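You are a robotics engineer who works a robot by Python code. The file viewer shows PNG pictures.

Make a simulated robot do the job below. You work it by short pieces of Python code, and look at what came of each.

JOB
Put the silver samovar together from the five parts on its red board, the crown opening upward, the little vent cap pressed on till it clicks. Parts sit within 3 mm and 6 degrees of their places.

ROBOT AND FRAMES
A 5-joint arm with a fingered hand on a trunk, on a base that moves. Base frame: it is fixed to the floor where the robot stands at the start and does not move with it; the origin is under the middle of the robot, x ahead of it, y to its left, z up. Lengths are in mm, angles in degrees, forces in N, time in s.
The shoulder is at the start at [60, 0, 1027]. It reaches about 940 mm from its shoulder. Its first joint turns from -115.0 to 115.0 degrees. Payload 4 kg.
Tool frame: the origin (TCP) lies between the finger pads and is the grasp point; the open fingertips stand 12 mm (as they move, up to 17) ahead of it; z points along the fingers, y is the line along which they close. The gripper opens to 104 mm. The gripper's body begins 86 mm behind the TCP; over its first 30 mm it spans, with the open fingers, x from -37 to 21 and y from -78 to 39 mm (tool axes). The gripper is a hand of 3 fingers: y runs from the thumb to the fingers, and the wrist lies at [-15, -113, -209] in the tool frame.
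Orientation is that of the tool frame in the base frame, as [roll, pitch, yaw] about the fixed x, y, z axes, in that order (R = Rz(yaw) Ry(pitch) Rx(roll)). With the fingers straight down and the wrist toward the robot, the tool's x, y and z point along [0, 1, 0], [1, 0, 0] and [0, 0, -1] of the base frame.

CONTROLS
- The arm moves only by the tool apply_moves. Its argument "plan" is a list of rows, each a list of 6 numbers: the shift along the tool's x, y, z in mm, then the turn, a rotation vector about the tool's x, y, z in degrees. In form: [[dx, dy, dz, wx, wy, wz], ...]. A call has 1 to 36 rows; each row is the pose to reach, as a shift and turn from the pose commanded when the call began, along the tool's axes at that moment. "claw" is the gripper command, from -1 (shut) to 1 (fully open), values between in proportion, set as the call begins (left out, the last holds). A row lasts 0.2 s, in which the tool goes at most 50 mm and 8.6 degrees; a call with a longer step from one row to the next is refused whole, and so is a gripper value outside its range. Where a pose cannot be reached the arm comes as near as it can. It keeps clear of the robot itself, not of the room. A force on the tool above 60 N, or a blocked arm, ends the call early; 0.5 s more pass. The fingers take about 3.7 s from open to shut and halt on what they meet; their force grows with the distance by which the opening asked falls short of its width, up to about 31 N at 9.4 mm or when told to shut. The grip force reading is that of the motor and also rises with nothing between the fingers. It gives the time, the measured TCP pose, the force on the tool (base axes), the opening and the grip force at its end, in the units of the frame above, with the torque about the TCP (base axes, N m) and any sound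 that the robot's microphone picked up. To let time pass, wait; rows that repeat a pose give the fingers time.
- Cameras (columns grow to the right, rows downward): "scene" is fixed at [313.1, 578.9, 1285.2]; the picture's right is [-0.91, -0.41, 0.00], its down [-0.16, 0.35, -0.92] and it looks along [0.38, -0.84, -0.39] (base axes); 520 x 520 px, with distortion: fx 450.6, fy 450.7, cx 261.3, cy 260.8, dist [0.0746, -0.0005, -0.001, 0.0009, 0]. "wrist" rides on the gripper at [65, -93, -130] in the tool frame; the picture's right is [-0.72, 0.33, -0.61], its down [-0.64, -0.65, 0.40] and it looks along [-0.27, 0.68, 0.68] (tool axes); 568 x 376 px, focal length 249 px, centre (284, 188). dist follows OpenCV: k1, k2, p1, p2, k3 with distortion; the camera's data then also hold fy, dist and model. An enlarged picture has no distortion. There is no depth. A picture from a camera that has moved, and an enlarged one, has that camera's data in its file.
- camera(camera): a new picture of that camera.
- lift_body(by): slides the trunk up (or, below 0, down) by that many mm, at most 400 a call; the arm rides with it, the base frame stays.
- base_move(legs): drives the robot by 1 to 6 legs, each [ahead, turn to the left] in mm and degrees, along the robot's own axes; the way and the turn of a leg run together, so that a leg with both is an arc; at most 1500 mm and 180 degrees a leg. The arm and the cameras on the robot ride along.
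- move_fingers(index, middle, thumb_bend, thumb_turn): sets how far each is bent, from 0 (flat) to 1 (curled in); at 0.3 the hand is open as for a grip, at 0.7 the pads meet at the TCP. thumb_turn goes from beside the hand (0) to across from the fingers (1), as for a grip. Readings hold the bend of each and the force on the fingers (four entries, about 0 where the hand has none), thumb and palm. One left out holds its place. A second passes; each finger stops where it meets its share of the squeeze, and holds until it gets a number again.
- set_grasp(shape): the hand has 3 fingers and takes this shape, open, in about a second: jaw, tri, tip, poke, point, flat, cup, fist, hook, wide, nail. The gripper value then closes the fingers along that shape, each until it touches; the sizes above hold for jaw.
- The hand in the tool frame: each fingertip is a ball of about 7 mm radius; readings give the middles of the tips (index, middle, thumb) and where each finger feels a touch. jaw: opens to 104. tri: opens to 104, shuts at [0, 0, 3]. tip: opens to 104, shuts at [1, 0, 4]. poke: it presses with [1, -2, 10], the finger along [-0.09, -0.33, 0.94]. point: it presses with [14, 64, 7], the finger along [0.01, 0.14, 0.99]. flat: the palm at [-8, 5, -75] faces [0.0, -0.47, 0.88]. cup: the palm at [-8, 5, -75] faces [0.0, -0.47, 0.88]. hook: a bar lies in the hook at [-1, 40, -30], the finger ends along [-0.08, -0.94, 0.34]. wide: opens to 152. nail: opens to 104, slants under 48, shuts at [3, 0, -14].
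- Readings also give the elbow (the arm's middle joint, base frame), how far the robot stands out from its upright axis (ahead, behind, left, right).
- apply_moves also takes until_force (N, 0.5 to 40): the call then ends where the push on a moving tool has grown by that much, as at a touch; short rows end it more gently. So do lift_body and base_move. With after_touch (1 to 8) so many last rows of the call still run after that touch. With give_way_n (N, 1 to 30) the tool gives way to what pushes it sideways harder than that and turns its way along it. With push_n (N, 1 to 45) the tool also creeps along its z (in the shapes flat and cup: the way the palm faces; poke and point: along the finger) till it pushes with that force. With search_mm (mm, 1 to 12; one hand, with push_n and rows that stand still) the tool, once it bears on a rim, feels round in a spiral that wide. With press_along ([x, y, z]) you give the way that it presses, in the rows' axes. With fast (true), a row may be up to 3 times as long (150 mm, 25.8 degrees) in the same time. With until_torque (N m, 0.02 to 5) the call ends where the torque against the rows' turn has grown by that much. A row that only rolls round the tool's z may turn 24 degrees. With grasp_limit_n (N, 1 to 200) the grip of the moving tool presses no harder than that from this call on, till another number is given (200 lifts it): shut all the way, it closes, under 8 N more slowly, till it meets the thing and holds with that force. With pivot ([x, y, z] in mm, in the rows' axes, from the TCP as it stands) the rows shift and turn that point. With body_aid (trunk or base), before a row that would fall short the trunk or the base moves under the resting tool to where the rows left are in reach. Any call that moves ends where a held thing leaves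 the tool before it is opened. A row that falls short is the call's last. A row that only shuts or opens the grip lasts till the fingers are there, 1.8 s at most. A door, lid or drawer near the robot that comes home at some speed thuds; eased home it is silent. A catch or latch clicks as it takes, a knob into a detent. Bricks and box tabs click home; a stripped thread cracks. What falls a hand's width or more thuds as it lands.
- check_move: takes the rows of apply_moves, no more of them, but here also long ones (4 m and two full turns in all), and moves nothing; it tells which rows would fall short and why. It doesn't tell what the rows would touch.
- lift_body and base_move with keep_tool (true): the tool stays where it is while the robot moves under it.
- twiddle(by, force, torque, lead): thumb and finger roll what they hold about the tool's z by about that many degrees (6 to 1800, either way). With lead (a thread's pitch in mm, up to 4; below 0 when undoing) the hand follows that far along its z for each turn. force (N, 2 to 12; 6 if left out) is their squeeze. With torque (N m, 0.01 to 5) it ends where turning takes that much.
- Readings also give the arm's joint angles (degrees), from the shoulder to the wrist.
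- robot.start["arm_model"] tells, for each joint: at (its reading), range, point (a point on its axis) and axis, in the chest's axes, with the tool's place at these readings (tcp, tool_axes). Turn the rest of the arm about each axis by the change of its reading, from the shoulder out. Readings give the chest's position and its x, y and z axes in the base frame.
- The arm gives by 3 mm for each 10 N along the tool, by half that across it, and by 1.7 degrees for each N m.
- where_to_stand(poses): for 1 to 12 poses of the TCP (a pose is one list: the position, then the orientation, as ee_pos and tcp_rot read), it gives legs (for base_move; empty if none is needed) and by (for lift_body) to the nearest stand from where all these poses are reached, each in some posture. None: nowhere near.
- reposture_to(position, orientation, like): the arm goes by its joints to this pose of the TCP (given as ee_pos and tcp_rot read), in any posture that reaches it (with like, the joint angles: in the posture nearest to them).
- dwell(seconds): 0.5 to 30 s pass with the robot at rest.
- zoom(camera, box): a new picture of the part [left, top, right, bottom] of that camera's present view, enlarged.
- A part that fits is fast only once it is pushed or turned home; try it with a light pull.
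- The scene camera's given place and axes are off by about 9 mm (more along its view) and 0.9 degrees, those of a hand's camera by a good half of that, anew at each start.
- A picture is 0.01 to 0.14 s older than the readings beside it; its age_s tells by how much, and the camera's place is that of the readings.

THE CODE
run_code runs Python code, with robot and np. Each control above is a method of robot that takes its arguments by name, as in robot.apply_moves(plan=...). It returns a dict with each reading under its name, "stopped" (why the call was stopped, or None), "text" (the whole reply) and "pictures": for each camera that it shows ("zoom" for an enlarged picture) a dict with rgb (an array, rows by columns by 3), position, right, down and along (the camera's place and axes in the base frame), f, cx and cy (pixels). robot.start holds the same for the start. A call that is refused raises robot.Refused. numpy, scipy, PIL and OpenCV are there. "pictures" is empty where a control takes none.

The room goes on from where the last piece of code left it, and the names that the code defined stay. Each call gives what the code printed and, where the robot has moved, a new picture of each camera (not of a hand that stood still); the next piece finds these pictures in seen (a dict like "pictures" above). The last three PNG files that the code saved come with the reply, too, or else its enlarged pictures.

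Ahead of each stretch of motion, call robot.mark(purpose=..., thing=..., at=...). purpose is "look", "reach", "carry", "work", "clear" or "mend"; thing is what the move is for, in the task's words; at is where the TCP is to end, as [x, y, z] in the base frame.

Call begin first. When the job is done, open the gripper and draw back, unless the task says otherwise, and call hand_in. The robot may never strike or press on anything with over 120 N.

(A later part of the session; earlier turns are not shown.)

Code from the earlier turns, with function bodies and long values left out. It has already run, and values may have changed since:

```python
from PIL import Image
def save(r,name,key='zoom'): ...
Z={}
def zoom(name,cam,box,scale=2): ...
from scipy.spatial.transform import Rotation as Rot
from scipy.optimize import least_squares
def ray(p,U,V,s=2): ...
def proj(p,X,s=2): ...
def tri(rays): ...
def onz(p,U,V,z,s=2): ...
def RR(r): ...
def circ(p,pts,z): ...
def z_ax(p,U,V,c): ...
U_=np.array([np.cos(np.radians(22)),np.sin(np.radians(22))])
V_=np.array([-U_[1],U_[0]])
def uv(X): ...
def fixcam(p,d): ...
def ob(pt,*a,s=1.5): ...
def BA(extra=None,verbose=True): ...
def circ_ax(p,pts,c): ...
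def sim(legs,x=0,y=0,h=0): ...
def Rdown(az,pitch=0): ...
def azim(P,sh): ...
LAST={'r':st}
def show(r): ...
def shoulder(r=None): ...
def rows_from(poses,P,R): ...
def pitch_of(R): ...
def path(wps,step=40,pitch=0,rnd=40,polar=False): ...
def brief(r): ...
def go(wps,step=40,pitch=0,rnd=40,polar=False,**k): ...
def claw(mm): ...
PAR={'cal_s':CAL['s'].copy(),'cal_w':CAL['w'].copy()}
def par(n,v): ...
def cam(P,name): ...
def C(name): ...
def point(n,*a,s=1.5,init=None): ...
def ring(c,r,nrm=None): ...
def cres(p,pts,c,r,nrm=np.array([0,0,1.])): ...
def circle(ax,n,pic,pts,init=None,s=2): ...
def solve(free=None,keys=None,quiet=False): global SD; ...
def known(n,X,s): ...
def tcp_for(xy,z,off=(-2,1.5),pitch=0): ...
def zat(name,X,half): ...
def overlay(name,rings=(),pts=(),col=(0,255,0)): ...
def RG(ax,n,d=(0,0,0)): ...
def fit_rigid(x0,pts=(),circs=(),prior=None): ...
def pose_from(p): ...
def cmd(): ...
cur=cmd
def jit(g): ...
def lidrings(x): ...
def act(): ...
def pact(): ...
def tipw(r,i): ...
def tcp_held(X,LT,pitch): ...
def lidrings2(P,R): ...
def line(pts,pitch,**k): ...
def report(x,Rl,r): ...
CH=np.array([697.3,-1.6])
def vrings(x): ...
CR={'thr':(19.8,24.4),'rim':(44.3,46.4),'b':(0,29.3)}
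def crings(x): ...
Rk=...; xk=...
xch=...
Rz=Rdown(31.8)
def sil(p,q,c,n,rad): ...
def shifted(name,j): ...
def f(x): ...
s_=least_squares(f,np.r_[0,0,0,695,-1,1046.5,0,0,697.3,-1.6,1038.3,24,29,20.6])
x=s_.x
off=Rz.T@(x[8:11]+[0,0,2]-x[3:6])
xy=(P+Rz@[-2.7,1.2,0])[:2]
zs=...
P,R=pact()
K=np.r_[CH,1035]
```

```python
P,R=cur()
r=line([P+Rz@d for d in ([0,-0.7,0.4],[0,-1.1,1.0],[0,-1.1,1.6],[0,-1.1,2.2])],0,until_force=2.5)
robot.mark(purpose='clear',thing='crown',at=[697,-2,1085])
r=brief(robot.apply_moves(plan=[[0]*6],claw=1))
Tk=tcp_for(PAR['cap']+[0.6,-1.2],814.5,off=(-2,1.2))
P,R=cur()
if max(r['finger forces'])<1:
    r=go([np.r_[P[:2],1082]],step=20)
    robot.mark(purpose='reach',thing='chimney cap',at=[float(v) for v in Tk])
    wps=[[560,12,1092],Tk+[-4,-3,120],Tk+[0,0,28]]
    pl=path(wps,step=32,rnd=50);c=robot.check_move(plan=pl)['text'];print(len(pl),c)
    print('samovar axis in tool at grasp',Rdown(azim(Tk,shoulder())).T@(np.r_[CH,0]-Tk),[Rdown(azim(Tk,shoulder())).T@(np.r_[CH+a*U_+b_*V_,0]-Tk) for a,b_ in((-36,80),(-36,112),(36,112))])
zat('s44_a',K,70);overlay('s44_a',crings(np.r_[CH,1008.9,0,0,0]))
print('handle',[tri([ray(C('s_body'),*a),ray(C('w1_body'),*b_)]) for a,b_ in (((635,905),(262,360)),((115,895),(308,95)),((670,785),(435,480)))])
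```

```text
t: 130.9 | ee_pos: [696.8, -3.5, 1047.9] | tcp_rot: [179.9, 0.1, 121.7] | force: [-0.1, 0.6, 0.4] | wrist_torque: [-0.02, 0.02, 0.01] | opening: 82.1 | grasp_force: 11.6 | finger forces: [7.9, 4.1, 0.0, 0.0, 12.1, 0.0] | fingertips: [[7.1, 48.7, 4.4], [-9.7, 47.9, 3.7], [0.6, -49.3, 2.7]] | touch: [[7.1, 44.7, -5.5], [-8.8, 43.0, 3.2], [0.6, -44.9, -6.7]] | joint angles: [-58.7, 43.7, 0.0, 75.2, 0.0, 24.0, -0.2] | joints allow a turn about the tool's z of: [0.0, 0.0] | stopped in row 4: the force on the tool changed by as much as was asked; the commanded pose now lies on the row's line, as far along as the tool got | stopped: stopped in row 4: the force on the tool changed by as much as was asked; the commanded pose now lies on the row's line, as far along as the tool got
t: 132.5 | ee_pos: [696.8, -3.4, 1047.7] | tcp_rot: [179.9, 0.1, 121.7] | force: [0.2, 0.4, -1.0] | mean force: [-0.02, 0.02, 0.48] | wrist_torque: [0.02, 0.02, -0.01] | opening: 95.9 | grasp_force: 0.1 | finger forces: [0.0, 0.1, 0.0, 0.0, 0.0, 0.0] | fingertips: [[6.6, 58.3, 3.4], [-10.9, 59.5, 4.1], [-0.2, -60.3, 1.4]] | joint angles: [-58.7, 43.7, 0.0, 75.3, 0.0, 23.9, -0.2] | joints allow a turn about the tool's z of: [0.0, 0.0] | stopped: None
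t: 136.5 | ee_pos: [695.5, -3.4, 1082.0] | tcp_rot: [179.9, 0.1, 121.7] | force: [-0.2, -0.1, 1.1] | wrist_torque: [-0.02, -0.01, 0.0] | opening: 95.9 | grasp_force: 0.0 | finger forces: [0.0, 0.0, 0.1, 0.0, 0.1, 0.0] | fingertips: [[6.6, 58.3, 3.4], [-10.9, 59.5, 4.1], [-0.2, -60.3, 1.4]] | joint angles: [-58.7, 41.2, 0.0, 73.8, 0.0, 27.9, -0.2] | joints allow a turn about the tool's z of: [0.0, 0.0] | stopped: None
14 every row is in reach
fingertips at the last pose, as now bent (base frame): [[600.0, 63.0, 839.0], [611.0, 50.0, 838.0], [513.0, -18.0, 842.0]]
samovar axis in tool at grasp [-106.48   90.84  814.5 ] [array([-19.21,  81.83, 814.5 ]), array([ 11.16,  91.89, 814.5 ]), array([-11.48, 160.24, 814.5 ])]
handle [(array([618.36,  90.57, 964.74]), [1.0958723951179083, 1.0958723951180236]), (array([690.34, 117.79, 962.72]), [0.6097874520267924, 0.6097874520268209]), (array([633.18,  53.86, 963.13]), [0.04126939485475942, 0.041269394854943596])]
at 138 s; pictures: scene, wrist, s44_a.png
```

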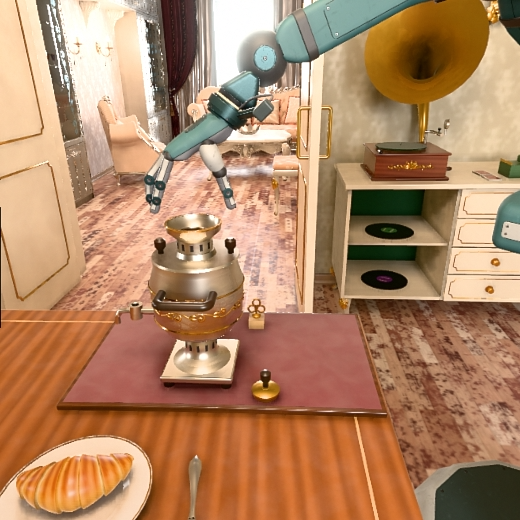

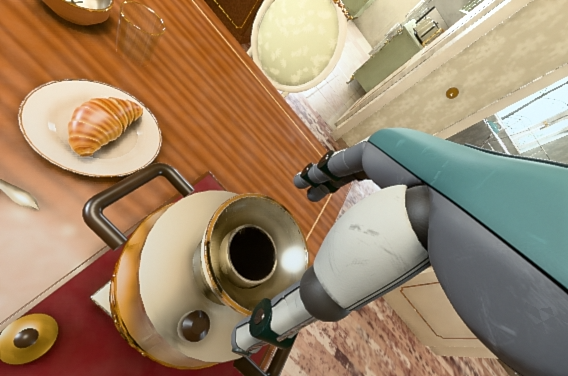

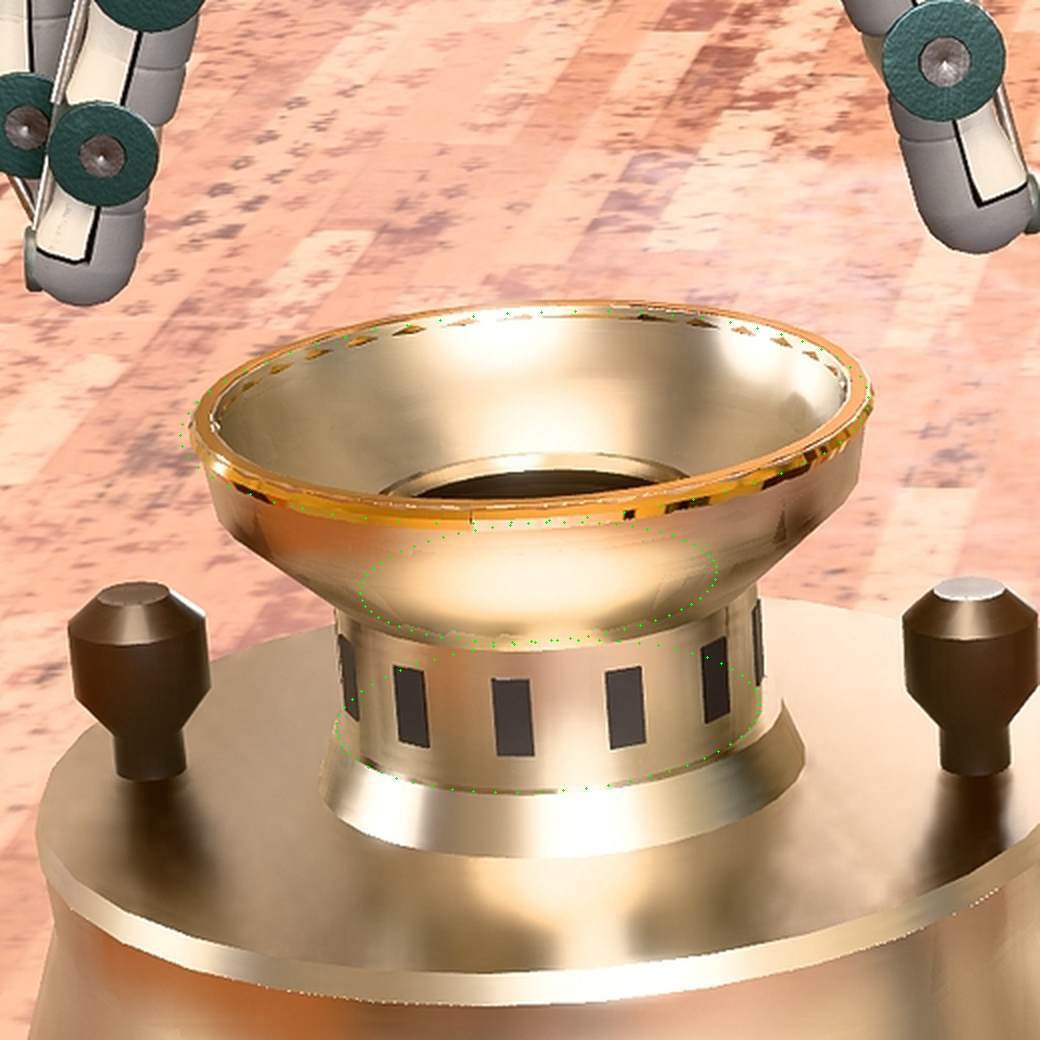

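```python
Ry=Rdown(azim(Tk,shoulder()))
wps=[np.r_[(Tk+Ry@[5,-32,0])[:2],1090],Tk+Ry@[5,-28,-85],Tk+[0,0,27]]
pl=path(wps,step=34,rnd=45);c=robot.check_move(plan=pl)['text'];print(len(pl),c)
r=brief(robot.apply_moves(plan=pl,claw=claw(27)));P,R=pact()
K=np.r_[PAR['cap'],815]
zat('s45_a',K,50);zat('w45_a',K,45)
for n in('s45_a','w45_a'): overlay(n,[RG('cap','cap_rim'),RG('cap','cap_kt')],[tipw(r,i) for i in range(3)])
zat('s45_top',np.r_[CH,1035],70);overlay('s45_top',crings(np.r_[CH,1008.9,0,0,0]))
```

```text
15 every row is in reach
fingertips at the last pose, as now bent (base frame): [[600.0, 63.0, 838.0], [611.0, 50.0, 837.0], [513.0, -18.0, 841.0]]
t: 145.2 | ee_pos: [559.4, 19.7, 841.3] | tcp_rot: [179.9, 0.0, 130.5] | force: [0.0, 0.3, -0.4] | wrist_torque: [0.02, -0.01, -0.04] | opening: 26.1 | grasp_force: 0.0 | finger forces: [0.0, 0.0, 0.1, 0.0, 0.0, 0.1] | fingertips: [[5.5, 20.3, 4.3], [-11.3, 20.7, 4.1], [0.3, -22.2, 3.4]] | joint angles: [-67.4, 53.8, 0.0, 98.5, 0.0, -9.3, -0.2] | joints allow a turn about the tool's z of: [0.0, 0.0] | stopped: None
by camera [559.53  19.69 841.32] [-179.89    0.17  130.49]
at 145 s; pictures: scene, wrist, s45_a.png, w45_a.png, s45_top.png
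```

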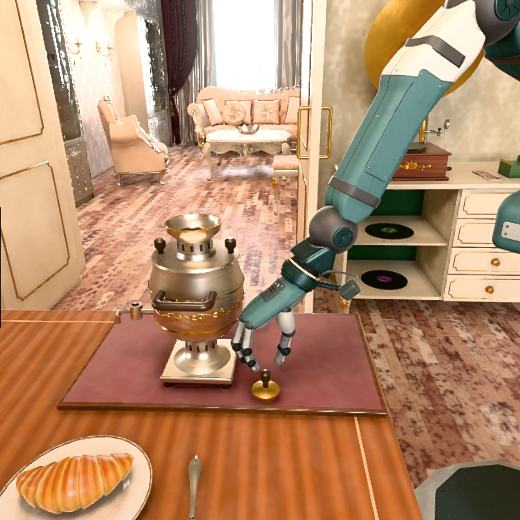

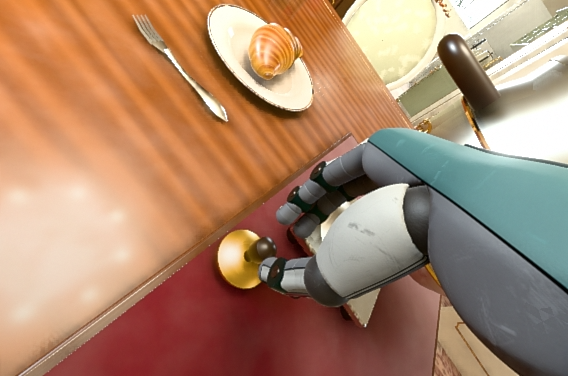

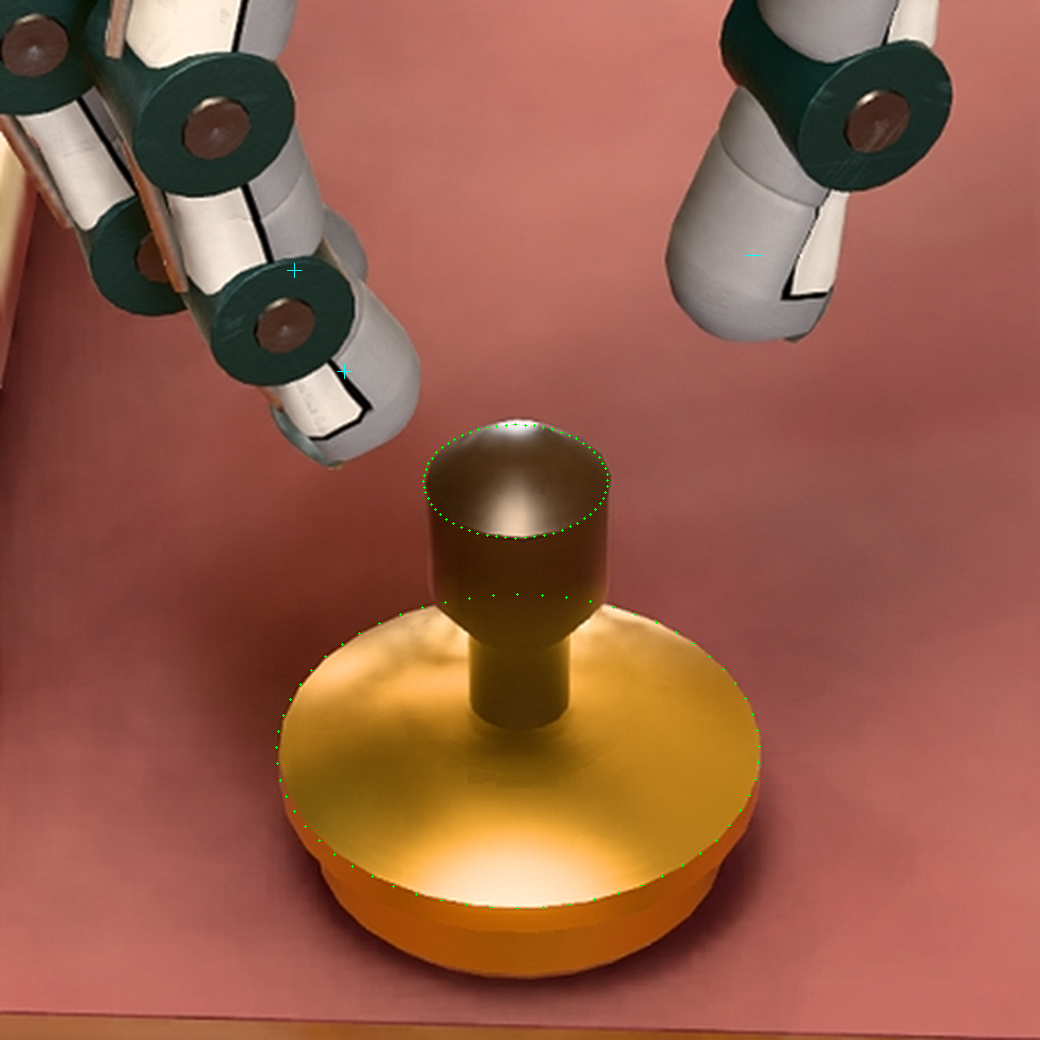

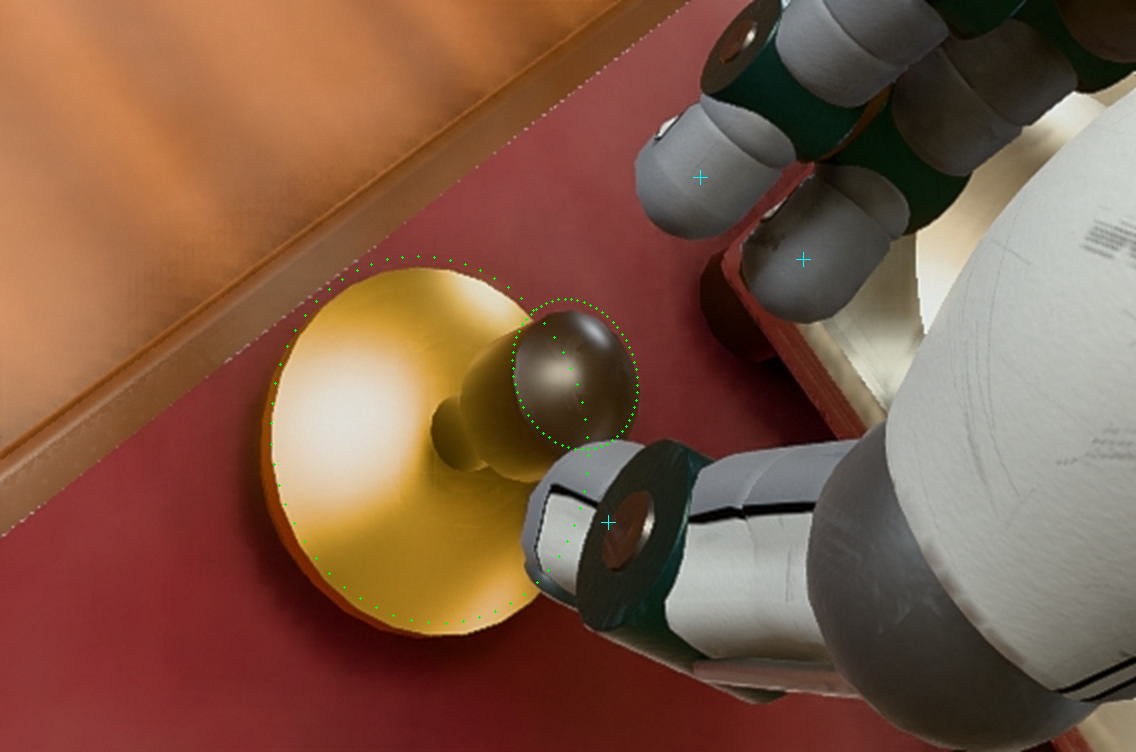

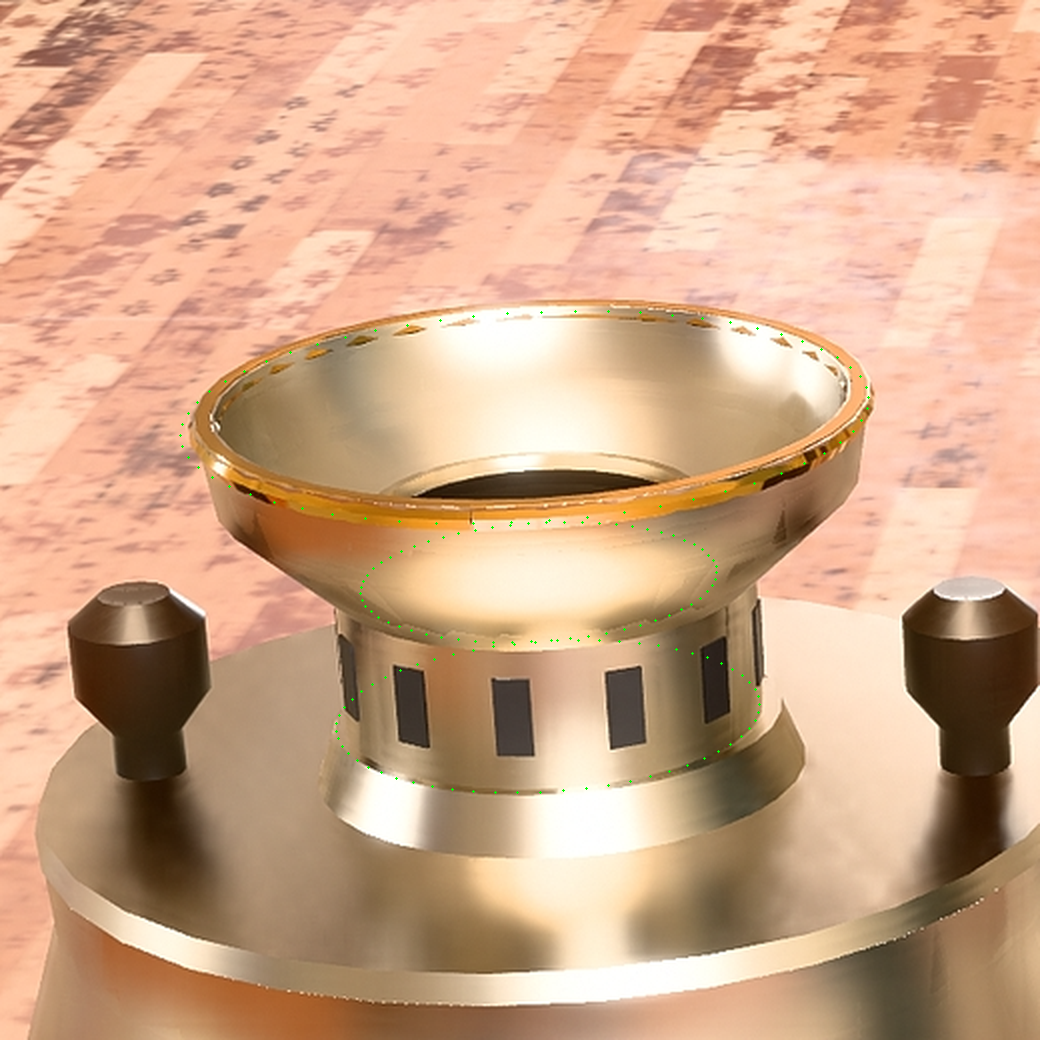

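```python
P,R=cur();T=P+R@[0.5,0.1,0];T[2]=813.8
r=go([T],step=12,until_force=4)
r=brief(robot.apply_moves(plan=[[0]*6],claw=-1,grasp_limit_n=10));pact()
Tcp=tcp_for(CH,1073,off=(-1.7,0.8))
if min(r['finger forces'][0],r['finger forces'][1],r['finger forces'][4])>1:
    robot.mark(purpose='carry',thing='chimney cap',at=[float(v) for v in Tcp])
    P,R=cur()
    wps=[P+[0,0,20],P+Ry@[4,-22,-90],np.r_[(P+Ry@[4,-22,0])[:2],1122],np.r_[Tcp[:2],1120],np.r_[Tcp[:2],1090]]
    pl=path(wps,step=30,rnd=45);c=robot.check_move(plan=pl)['text'];print(len(pl),c)
    if c.startswith('every'): r=brief(robot.apply_moves(plan=pl))
P,R=pact();A46=(P,R)
K=P+[0,0,-25]
zat('s46_a',K,52);zat('w46_a',K-[0,0,10],48)
CP={'rim':(12.3,23.85),'kt':(44.1,8.95),'b':(0,20)}
def prings(x):
    n=Rot.from_rotvec(np.radians([x[3],x[4],0])).as_matrix()[:,2]
    return [(x[:3]+z*n,rad,n) for z,rad in CP.values()]
xp=np.r_[P+R@[-1.7,0.8,42],0,0,0]
for n in('s46_a','w46_a'): overlay(n,prings(xp)+[(np.array([697,-1.1,1037.8]),21.4)])
```

```text
t: 146.8 | ee_pos: [559.6, 20.1, 814.3] | tcp_rot: [179.9, 0.0, 130.5] | force: [-0.8, 0.4, -0.7] | wrist_torque: [0.0, 0.0, -0.02] | opening: 26.1 | grasp_force: 0.0 | finger forces: [0.0, 0.0, 0.0, 0.0, 0.0, 0.0] | fingertips: [[5.5, 20.3, 4.3], [-11.3, 20.7, 4.1], [0.3, -22.2, 3.4]] | joint angles: [-67.5, 57.7, 0.0, 96.7, 0.0, -11.4, -0.1] | joints allow a turn about the tool's z of: [0.0, 0.0] | stopped: None
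t: 148.5 | ee_pos: [559.5, 20.2, 814.6] | tcp_rot: [179.9, 0.0, 130.5] | force: [0.6, -0.1, -0.6] | mean force: [-0.11, 0.12, 0.15] | wrist_torque: [0.01, 0.02, -0.01] | opening: 7.0 | grasp_force: 7.4 | finger forces: [6.0, 1.9, 0.1, 0.1, 7.9, 0.0] | fingertips: [[5.9, 11.7, 5.2], [-11.8, 10.5, 3.8], [-0.9, -14.1, 3.7]] | touch: [[3.5, 8.3, 5.0], [-7.7, 4.6, 3.9], [0.7, -7.8, 3.1]] | joint angles: [-67.5, 57.6, 0.0, 96.7, 0.0, -11.4, -0.1] | joints allow a turn about the tool's z of: [0.0, 0.0] | stopped: None
by camera [558.75  20.21 814.35] [-179.96    0.09  130.43]
19 every row is in reach
fingertips at the last pose, as now bent (base frame): [[703.0, 11.0, 1085.0], [711.0, -6.0, 1086.0], [684.0, -8.0, 1087.0]]
t: 152.8 | ee_pos: [695.1, -0.7, 1089.3] | tcp_rot: [179.9, 0.1, 121.8] | force: [-0.3, 0.4, -0.7] | wrist_torque: [-0.01, 0.0, 0.0] | opening: 6.6 | grasp_force: 7.3 | finger forces: [6.8, 3.6, 0.1, 0.0, 7.6, 0.1] | fingertips: [[5.9, 11.7, 5.2], [-11.1, 9.8, 4.5], [0.8, -12.2, 3.0]] | touch: [[2.9, 7.9, 3.8], [-6.2, 6.0, 4.2], [1.5, -9.2, 3.4]] | joint angles: [-58.9, 40.7, 0.0, 73.4, 0.0, 28.7, 0.0] | joints allow a turn about the tool's z of: [0.0, 0.0] | stopped: None
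by camera [ 693.78   -0.51 1090.39] [179.87   0.07 121.77]
at 153 s; pictures: scene, wrist, s46_a.png, w46_a.png
```

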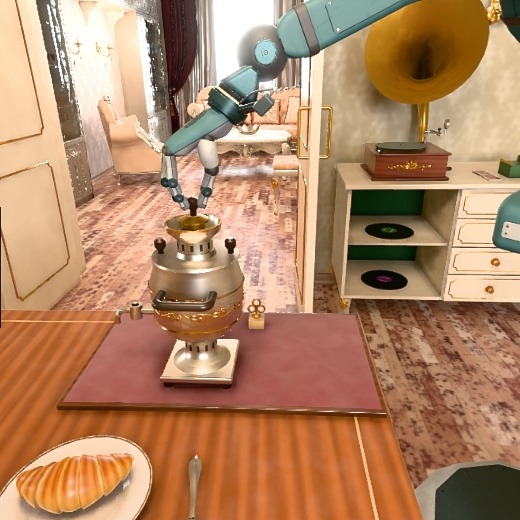

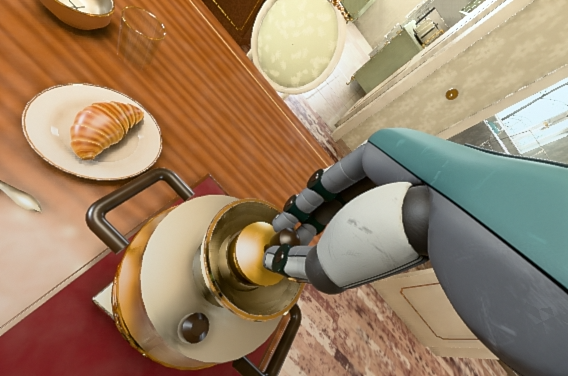

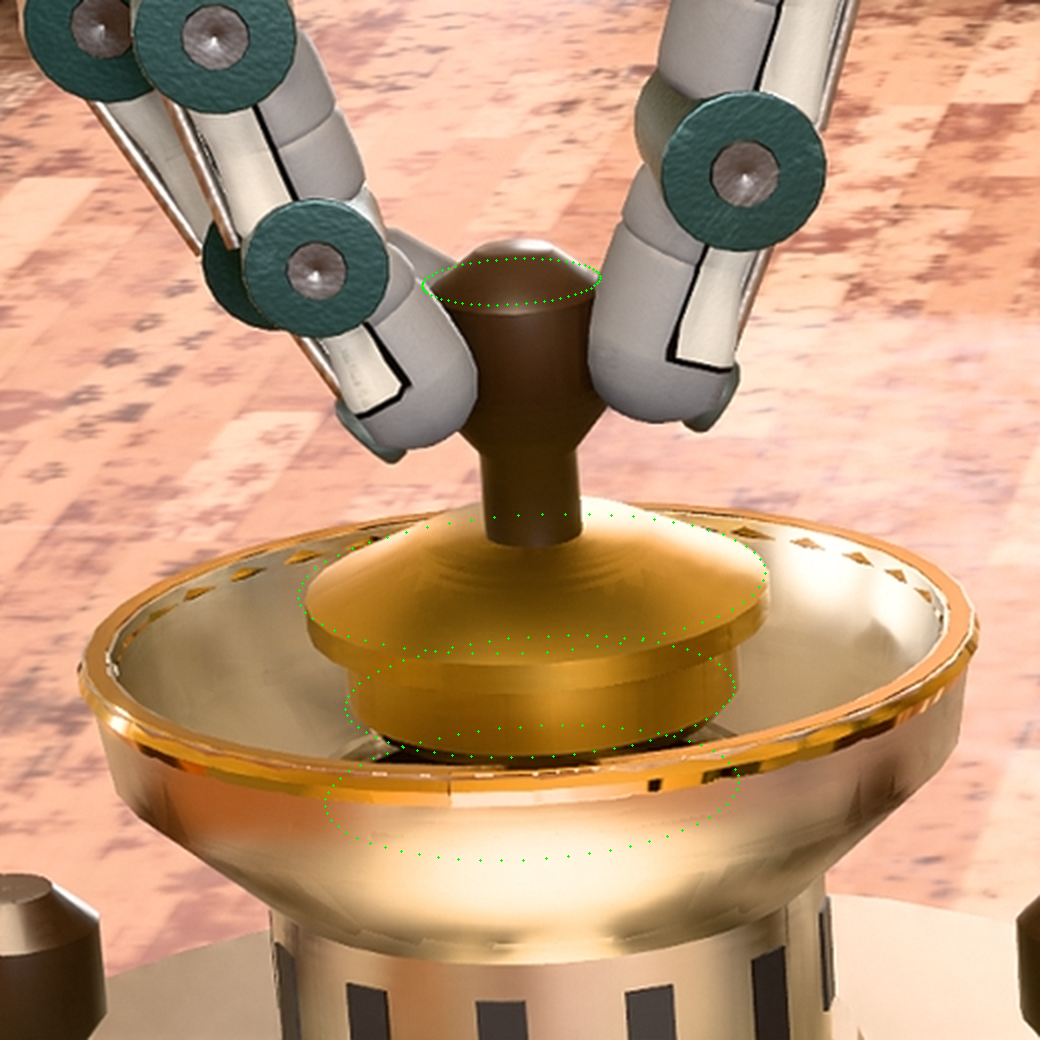

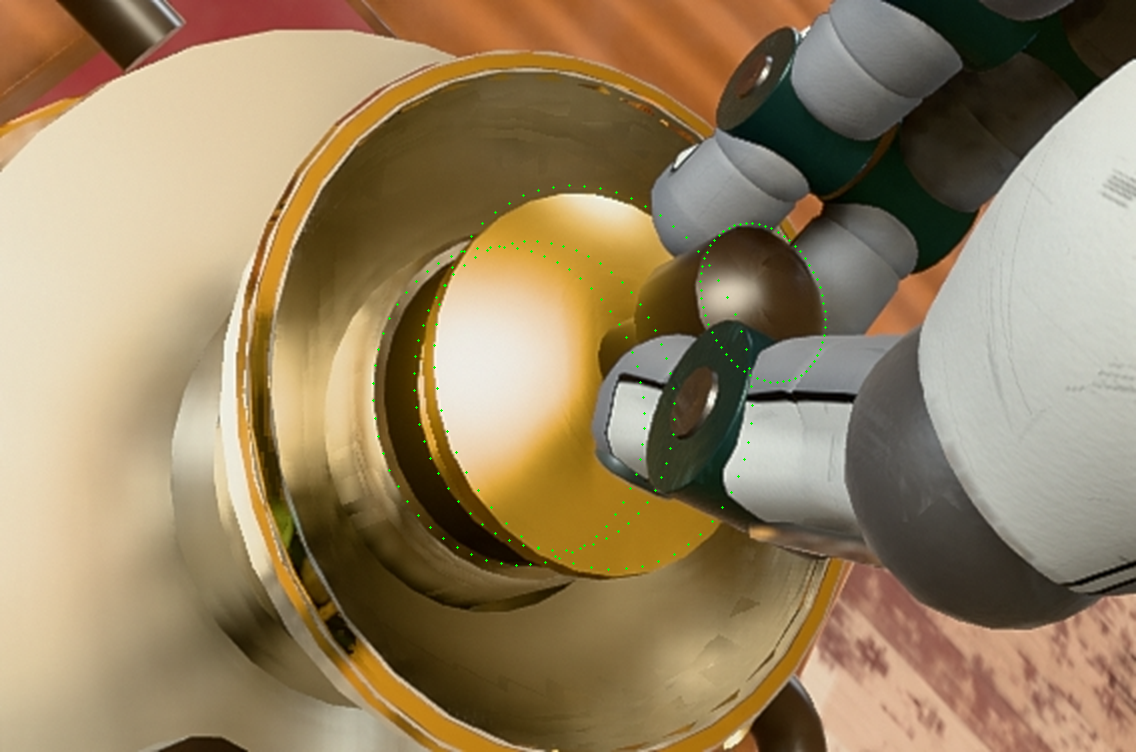

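```python
def f(x):
    j=x[:3];c=x[3:6];n=Rot.from_rotvec(np.radians([x[6],x[7],0])).as_matrix()[:,2];w=shifted('w46_a',j);s=C('s46_a')
    return np.concatenate([j/0.9,x[6:8]/3,
     cres(s,[(306,605),(340,638),(420,658),(520,662),(620,654),(710,629),(760,598),(768,578)],c+12.3*n,23.85,n)/2,
     cres(s,[(440,303),(480,313),(520,315),(570,307),(597,292)],c+44.1*n,8.95,n)/2,
     cres(w,[(434,370),(448,285),(495,218),(580,193),(645,213),(445,440),(480,505),(540,556),(610,576),(670,565),(720,526)],c+12.3*n,23.85,n)/2,
     cres(w,[(697,290),(705,252),(735,227),(770,229),(805,262),(822,310),(705,328)],c+44.1*n,8.95,n)/2,
     cres(w,[(385,390),(392,335),(418,285),(445,263),(395,455),(430,515),(480,552),(525,565)],np.array([697,-1.1,1040.0]),22.2)/4,
     cres(w,[(325,420),(335,365),(335,490),(375,555),(430,597),(500,612),(560,592)],np.array([696.7,-1.8,1028.7]),24.6)/4])
s_=least_squares(f,np.r_[0,0,0,xp[:3],0,0]);x=s_.x;print(x,np.sqrt(np.mean(s_.fun**2)))
off=Rz.T@(np.array([697,-1.1,1040])-x[3:6]);print('offset',off)
if np.abs(off[:2]).max()<4:
    P,R=cur();xy=(P+Rz@[off[0]*0.85,off[1]*0.9,0])[:2];ze=P[2]-off[2]-9.3-1.0
    r=line([[*xy,z] for z in np.linspace(P[2],ze,13)[1:]],0,until_force=2.5);P,R=pact()
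    K=np.r_[CH,1055]
    zat('s47_a',K,52);zat('w47_a',K-[0,0,10],48)
    for n in('s47_a','w47_a'): overlay(n,prings(np.array([697,-1.1,1031,0,0,0])))
```

```text
[  -0.35    0.8    -0.53  694.78   -1.79 1048.12   -1.42   -0.55] 0.7109908810261604
offset [-0.58  2.25  8.12]
t: 155.7 | ee_pos: [696.9, 0.2, 1072.6] | tcp_rot: [179.9, 0.1, 121.8] | force: [-0.7, -1.2, 0.0] | wrist_torque: [0.0, 0.03, -0.01] | opening: 6.4 | grasp_force: 6.8 | finger forces: [5.6, 3.6, 0.0, 0.0, 8.2, 0.0] | fingertips: [[6.4, 11.0, 4.4], [-11.7, 10.5, 4.3], [0.4, -13.9, 2.5]] | touch: [[2.4, 8.1, 3.5], [-8.2, 5.9, 4.2], [-0.3, -8.0, 3.1]] | joint angles: [-58.9, 42.3, 0.0, 73.6, 0.0, 27.0, 0.0] | joints allow a turn about the tool's z of: [0.0, 0.0] | stopped: None
by camera [ 695.76    0.01 1073.46] [179.84   0.   121.86]
at 156 s; pictures: scene, wrist, s47_a.png, w47_a.png
```

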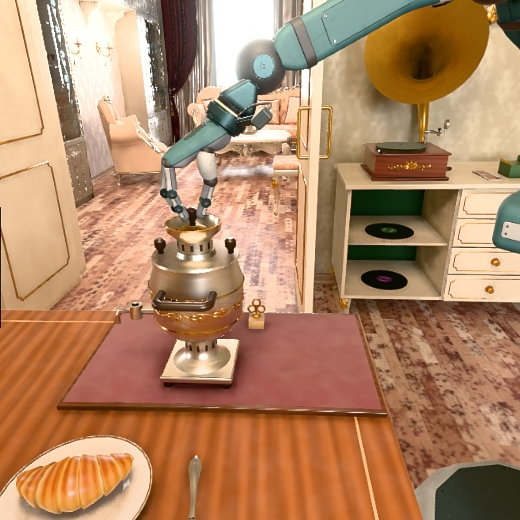

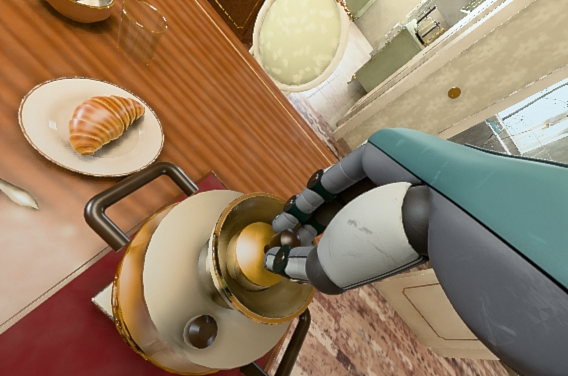

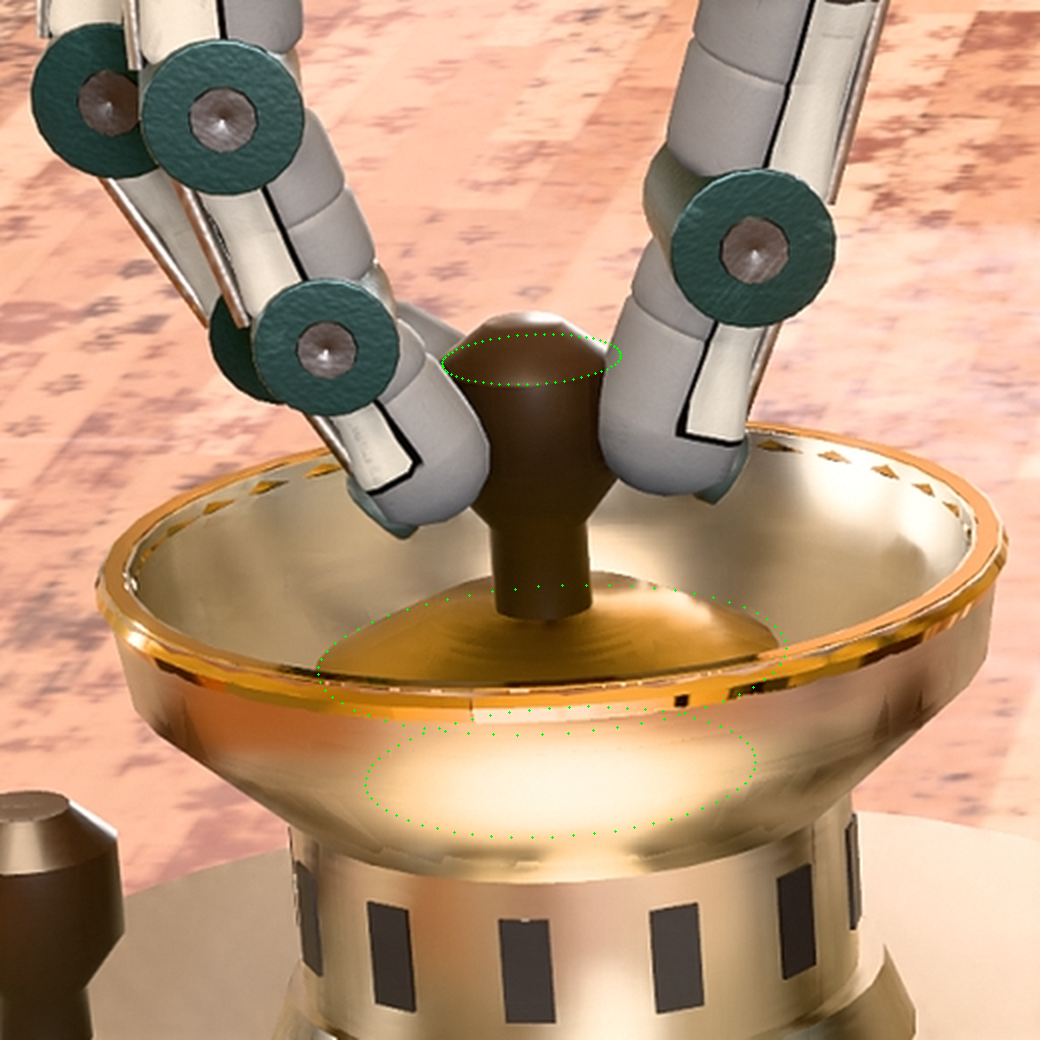

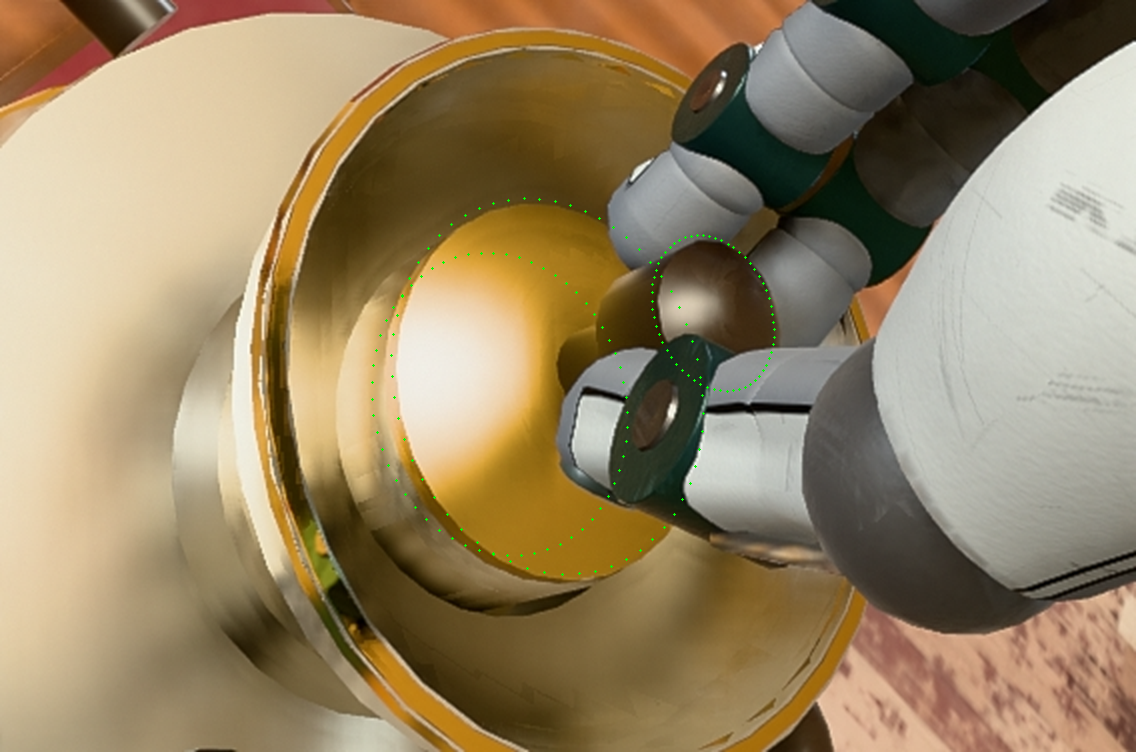

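```python
robot.mark(purpose='clear',thing='chimney cap',at=[504,-138,980])
r=brief(robot.apply_moves(plan=[[0]*6],claw=claw(24)))
P,R=cur();sh=shoulder();e_=(P-sh)[:2]/np.linalg.norm((P-sh)[:2])
if max(r['finger forces'])<1:
    r=go([np.r_[P[:2],1122],np.r_[sh[:2]+e_*560,1112],np.r_[sh[:2]+e_*465,980]],step=36,rnd=22)
K=np.r_[CH,1040]
zat('s48_a',K,75);zat('w48_a',K,75);zoom('w48_all','wrist',[0,0,568,376])
for n in('s48_a','w48_a'): overlay(n,prings(np.array([697,-1.1,1031,0,0,0])))
cb=np.array([697.1,-1.3]);U_=np.array([np.cos(np.radians(21.8)),np.sin(np.radians(21.8))]);V_=np.array([-U_[1],U_[0]])
for nm,p,q,z in [('door tip',C('w_hand'),(331,348),5),('leg foot',C('w10_all'),(60,590),10),('leg foot if knee',C('w10_all'),(80,580),600),('table corner',C('w10_all'),(112,548),760)]:
    X_=onz(p,*q,z);print(nm,X_,uv(X_))
ch=np.array(r['chest position']);h0=np.degrees(np.arctan2(*np.array(r['chest axes'][0])[1::-1]));print(uv(ch),h0-21.8,'key',uv([671.5,-179.5]))
legs=[[0,-41],[150,0],[691,90],[155,0]]
for i in range(1,5):
    bx,by,h=sim(legs[:i],ch[0],ch[1],h0);print(uv([bx,by]),h-21.8)
```

```text
t: 156.8 | ee_pos: [697.1, 0.2, 1072.4] | tcp_rot: [179.9, 0.1, 121.8] | force: [0.0, -1.4, 0.2] | mean force: [-0.22, 0.13, 0.31] | wrist_torque: [0.01, 0.04, 0.02] | opening: 26.4 | grasp_force: 0.1 | finger forces: [0.0, 0.0, 0.0, 0.1, 0.1, 0.0] | fingertips: [[5.8, 20.4, 4.1], [-10.7, 19.3, 3.5], [-0.8, -20.8, 3.5]] | joint angles: [-58.9, 42.3, 0.0, 73.6, 0.0, 27.0, 0.0] | joints allow a turn about the tool's z of: [0.0, 0.0] | stopped: None
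t: 159.7 | ee_pos: [496.5, -130.0, 981.0] | tcp_rot: [-180.0, 0.1, 121.2] | force: [0.1, 0.5, 0.4] | wrist_torque: [0.01, 0.0, -0.01] | opening: 24.9 | grasp_force: 0.1 | finger forces: [0.0, 0.0, 0.0, 0.0, 0.1, 0.0] | fingertips: [[5.4, 18.9, 3.7], [-10.7, 19.3, 3.5], [-0.4, -20.0, 2.9]] | joint angles: [-58.3, 19.8, 0.0, 131.6, 0.0, -8.4, -0.2] | joints allow a turn about the tool's z of: [0.0, 0.0] | stopped: None
door tip [  901.42 -1250.4      5.  ] [ -274.16 -1235.65]
leg foot [ 514.78 -248.58   10.  ] [-261.11 -161.89]
leg foot if knee [ 485.73 -323.27  600.  ] [-315.82 -220.44]
table corner [ 486.75 -341.75  760.  ] [-321.74 -237.99]
[-730.36  -90.54] -48.9543876951499 key [ -89.95 -155.95]
[-730.36  -90.54] -89.95438769514989
[-730.24 -240.54] -89.95438769514989
[-289.98 -680.1 ] 0.045612304850106256
[-134.98 -679.97] 0.045612304850106256
at 160 s; pictures: scene, wrist, w48_all.png, s48_a.png, w48_a.png
```

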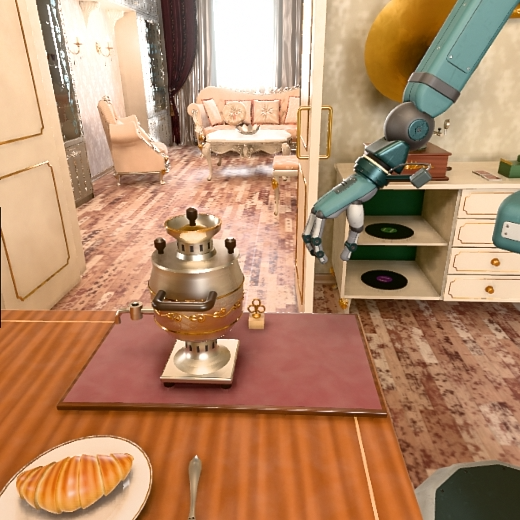

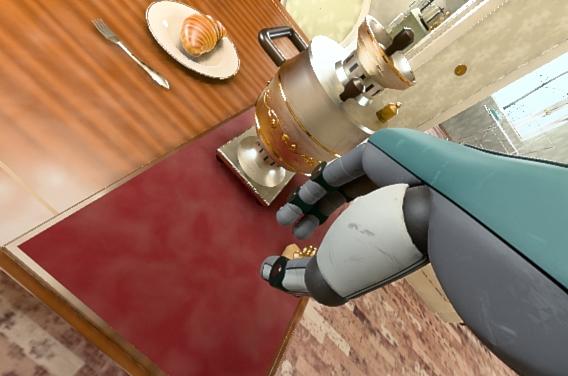

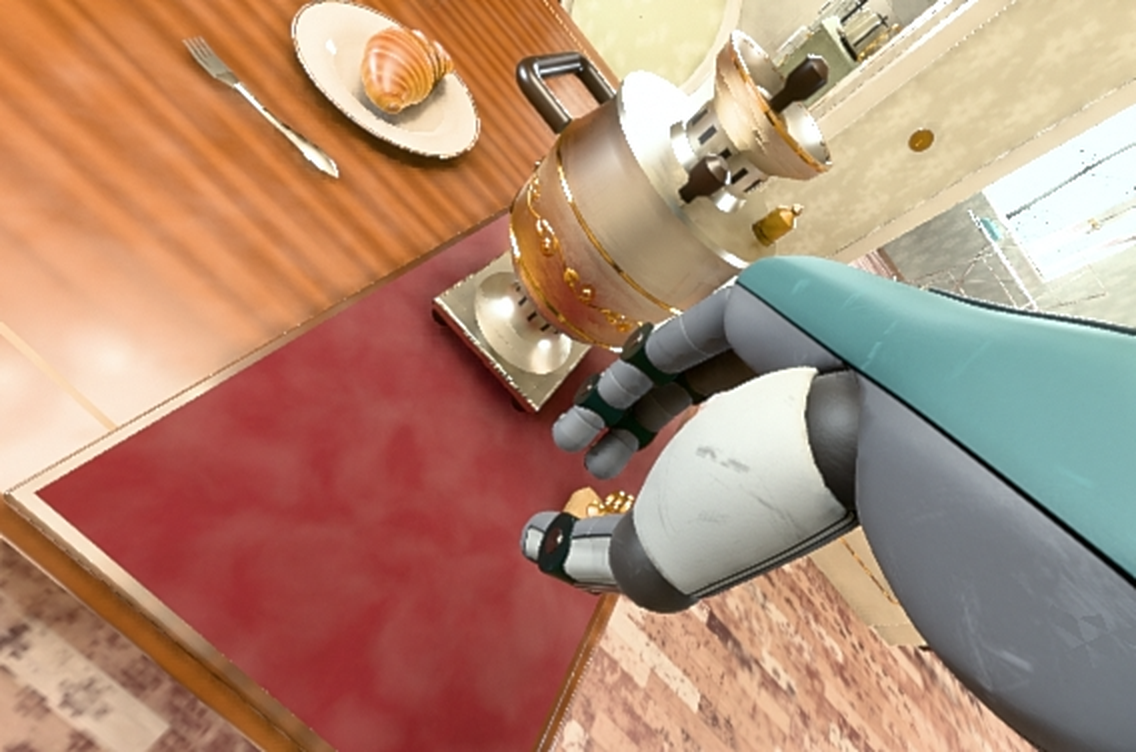

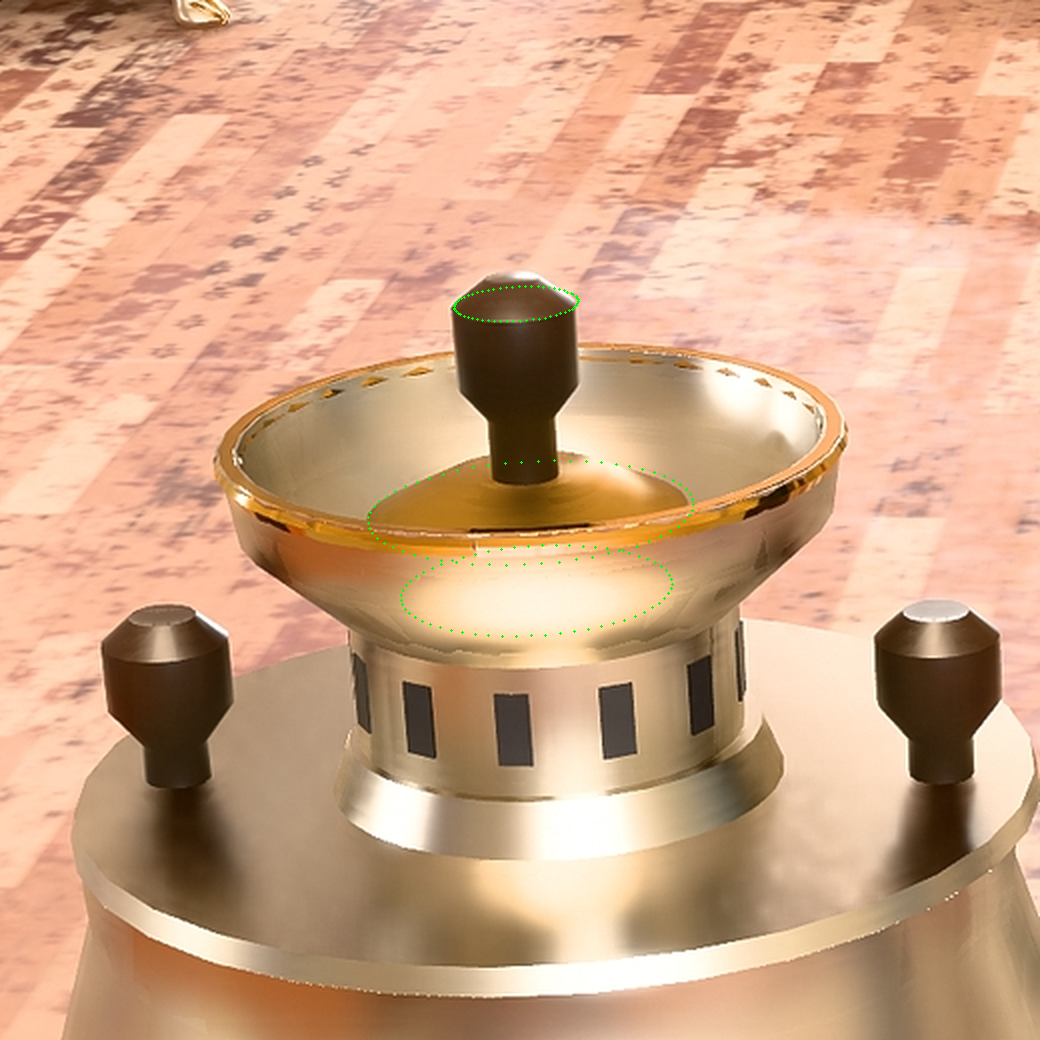

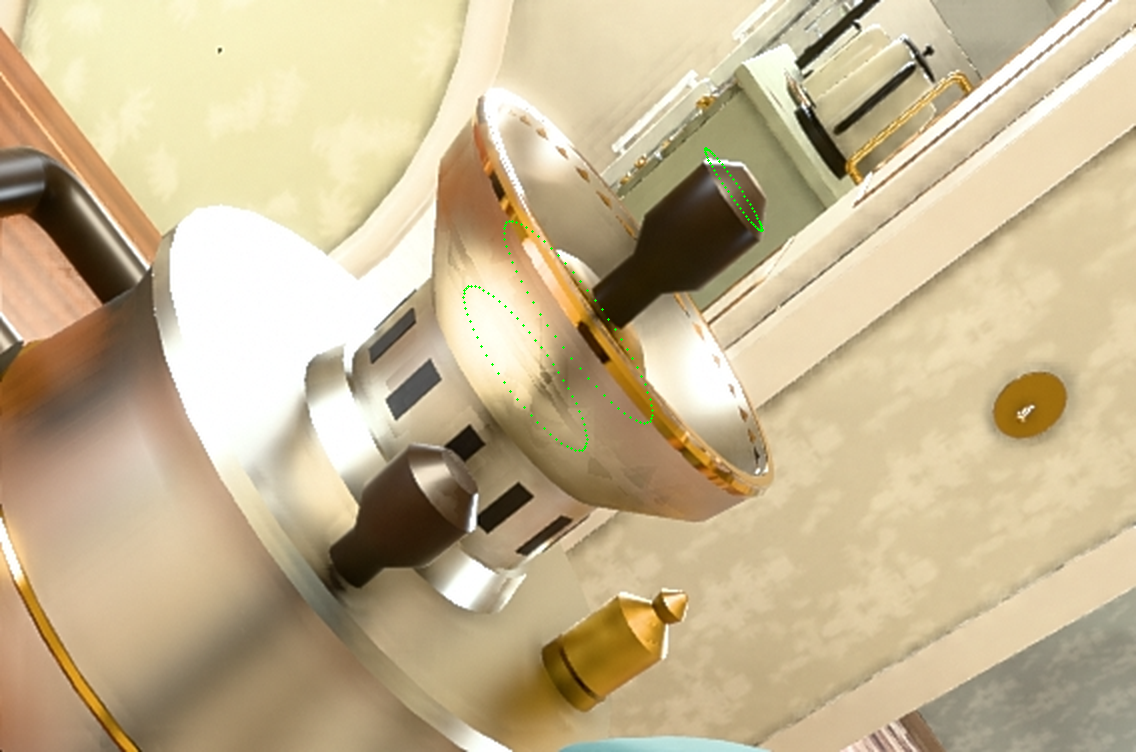

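```python
print(LAST['r']['text'])
print(list(Z.keys()))
p=robot.camera(camera='scene')['pictures']['scene']
Image.fromarray(p['rgb']).resize((1040,1040),Image.LANCZOS).save('now_scene.png')
KEY=np.array([671.5,-179.5])
zat('s_key2',np.r_[KEY,815],45)
zat('s_tap2',[800,40,900],50)
print(sim([[0,-41],[150,0],[691,90],[155,0]],51.8,-356.7,-27.1), uv(sim([[0,-41],[150,0],[691,90],[155,0]],51.8,-356.7,-27.1)))
```

```text
t: 159.7
ee_pos: [496.5, -130.0, 981.0]
tcp_rot: [-180.0, 0.1, 121.2]
force: [0.1, 0.5, 0.4]
wrist_torque: [0.01, 0.0, -0.01]
opening: 24.9
grasp_force: 0.1
shape: jaw
bend: [0.61, 0.61, 0.6, 1.0]
finger forces: [0.0, 0.0, 0.0, 0.0, 0.1, 0.0]
fingertips: [[5.4, 18.9, 3.7], [-10.7, 19.3, 3.5], [-0.4, -20.0, 2.9]]
joint angles: [-58.3, 19.8, 0.0, 131.6, 0.0, -8.4, -0.2]
elbow: [233.3, -305.8, 1485.0]
joints allow a turn about the tool's z of: [0.0, 0.0]
trunk travel left (down, up): [-690.0, 300.0]
robot x, y, heading: [52.4, -353.7, -27.1]
stands out: [340.0, 286.0, 452.0, 326.0]
chest position: [52.6, -356.6, 1176.3]
chest axes: [[0.8898, -0.4564, 0.0], [0.4564, 0.8898, 0.0], [0.0, 0.0, 1.0]]
['s_key', 's_lid', 's_tap', 'w_key', 'w_lid', 's_body', 's_crown', 's_cap', 's_hand', 's_board_l', 's_board_r', 's_base', 'w_hand', 'w_all', 's_all', 'w1_all', 's1_hand', 'w1_parts', 'w1_cap', 'w1_body', 'w1_hand', 's_knob', 's_vcap', 's2_a', 'w2_a', 'w2_b', 's3_a', 'w3_a', 's4_a', 'w4_a', 's5_a', 'w5_a', 's6_a', 'w6_a', 's7_a', 'w7_a', 'w7_key', 'w7_vent', 's7_vent', 's8_a', 'w8_a', 's9_a', 'w9_a', 'w10_all', 's11_a', 'w11_a', 's12_a', 'w12_a', 's13_a', 'w13_a', 's14_a', 'w14_a', 's14_b', 's15_a', 'w15_a', 's16_0', 'w16_0', 's16_1', 'w16_1', 's16_2', 'w16_2', 's16_3', 'w16_3', 'w17_body', 'w17_parts', 's18_a', 'w18_a', 's19_a', 'w19_a', 'w19_b', 's20_a', 'w20_a', 's20_b',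 's21_a', 'w21_a', 's22_a', 'w22_a', 's23_a', 'w23_a', 's24_a', 'w24_a', 's25_a', 'w25_a', 's26_a', 'w26_a', 's27_a', 'w27_a', 's28_a', 'w28_a', 's29_a', 'w29_a', 'w30_v', 's30_a', 's31_a', 'w31_a', 's31_lid', 's32_a', 'w32_a', 's33_a', 'w33_a', 'w33_b', 's34_a', 'w34_a', 'w34_b', 's35_a', 'w35_a', 's36_a', 'w36_a', 's37_a', 'w37_a', 's38_a', 'w38_a', 's39_a', 'w39_a', 's40_a', 'w40_a', 's40_lid', 's41_a', 'w41_a', 's42_a', 'w42_a', 's43_a', 'w43_a', 's44_a', 's45_a', 'w45_a', 's45_top', 's46_a', 'w46_a', 's47_a', 'w47_a', 's48_a', 'w48_a', 'w48_all']
(np.float64(823.8008254163608), np.float64(-682.1425394765312), 21.900000000000006) [-135.2  -679.21]
at 160 s; pictures: now_scene.png, s_key2.png, s_tap2.png
```

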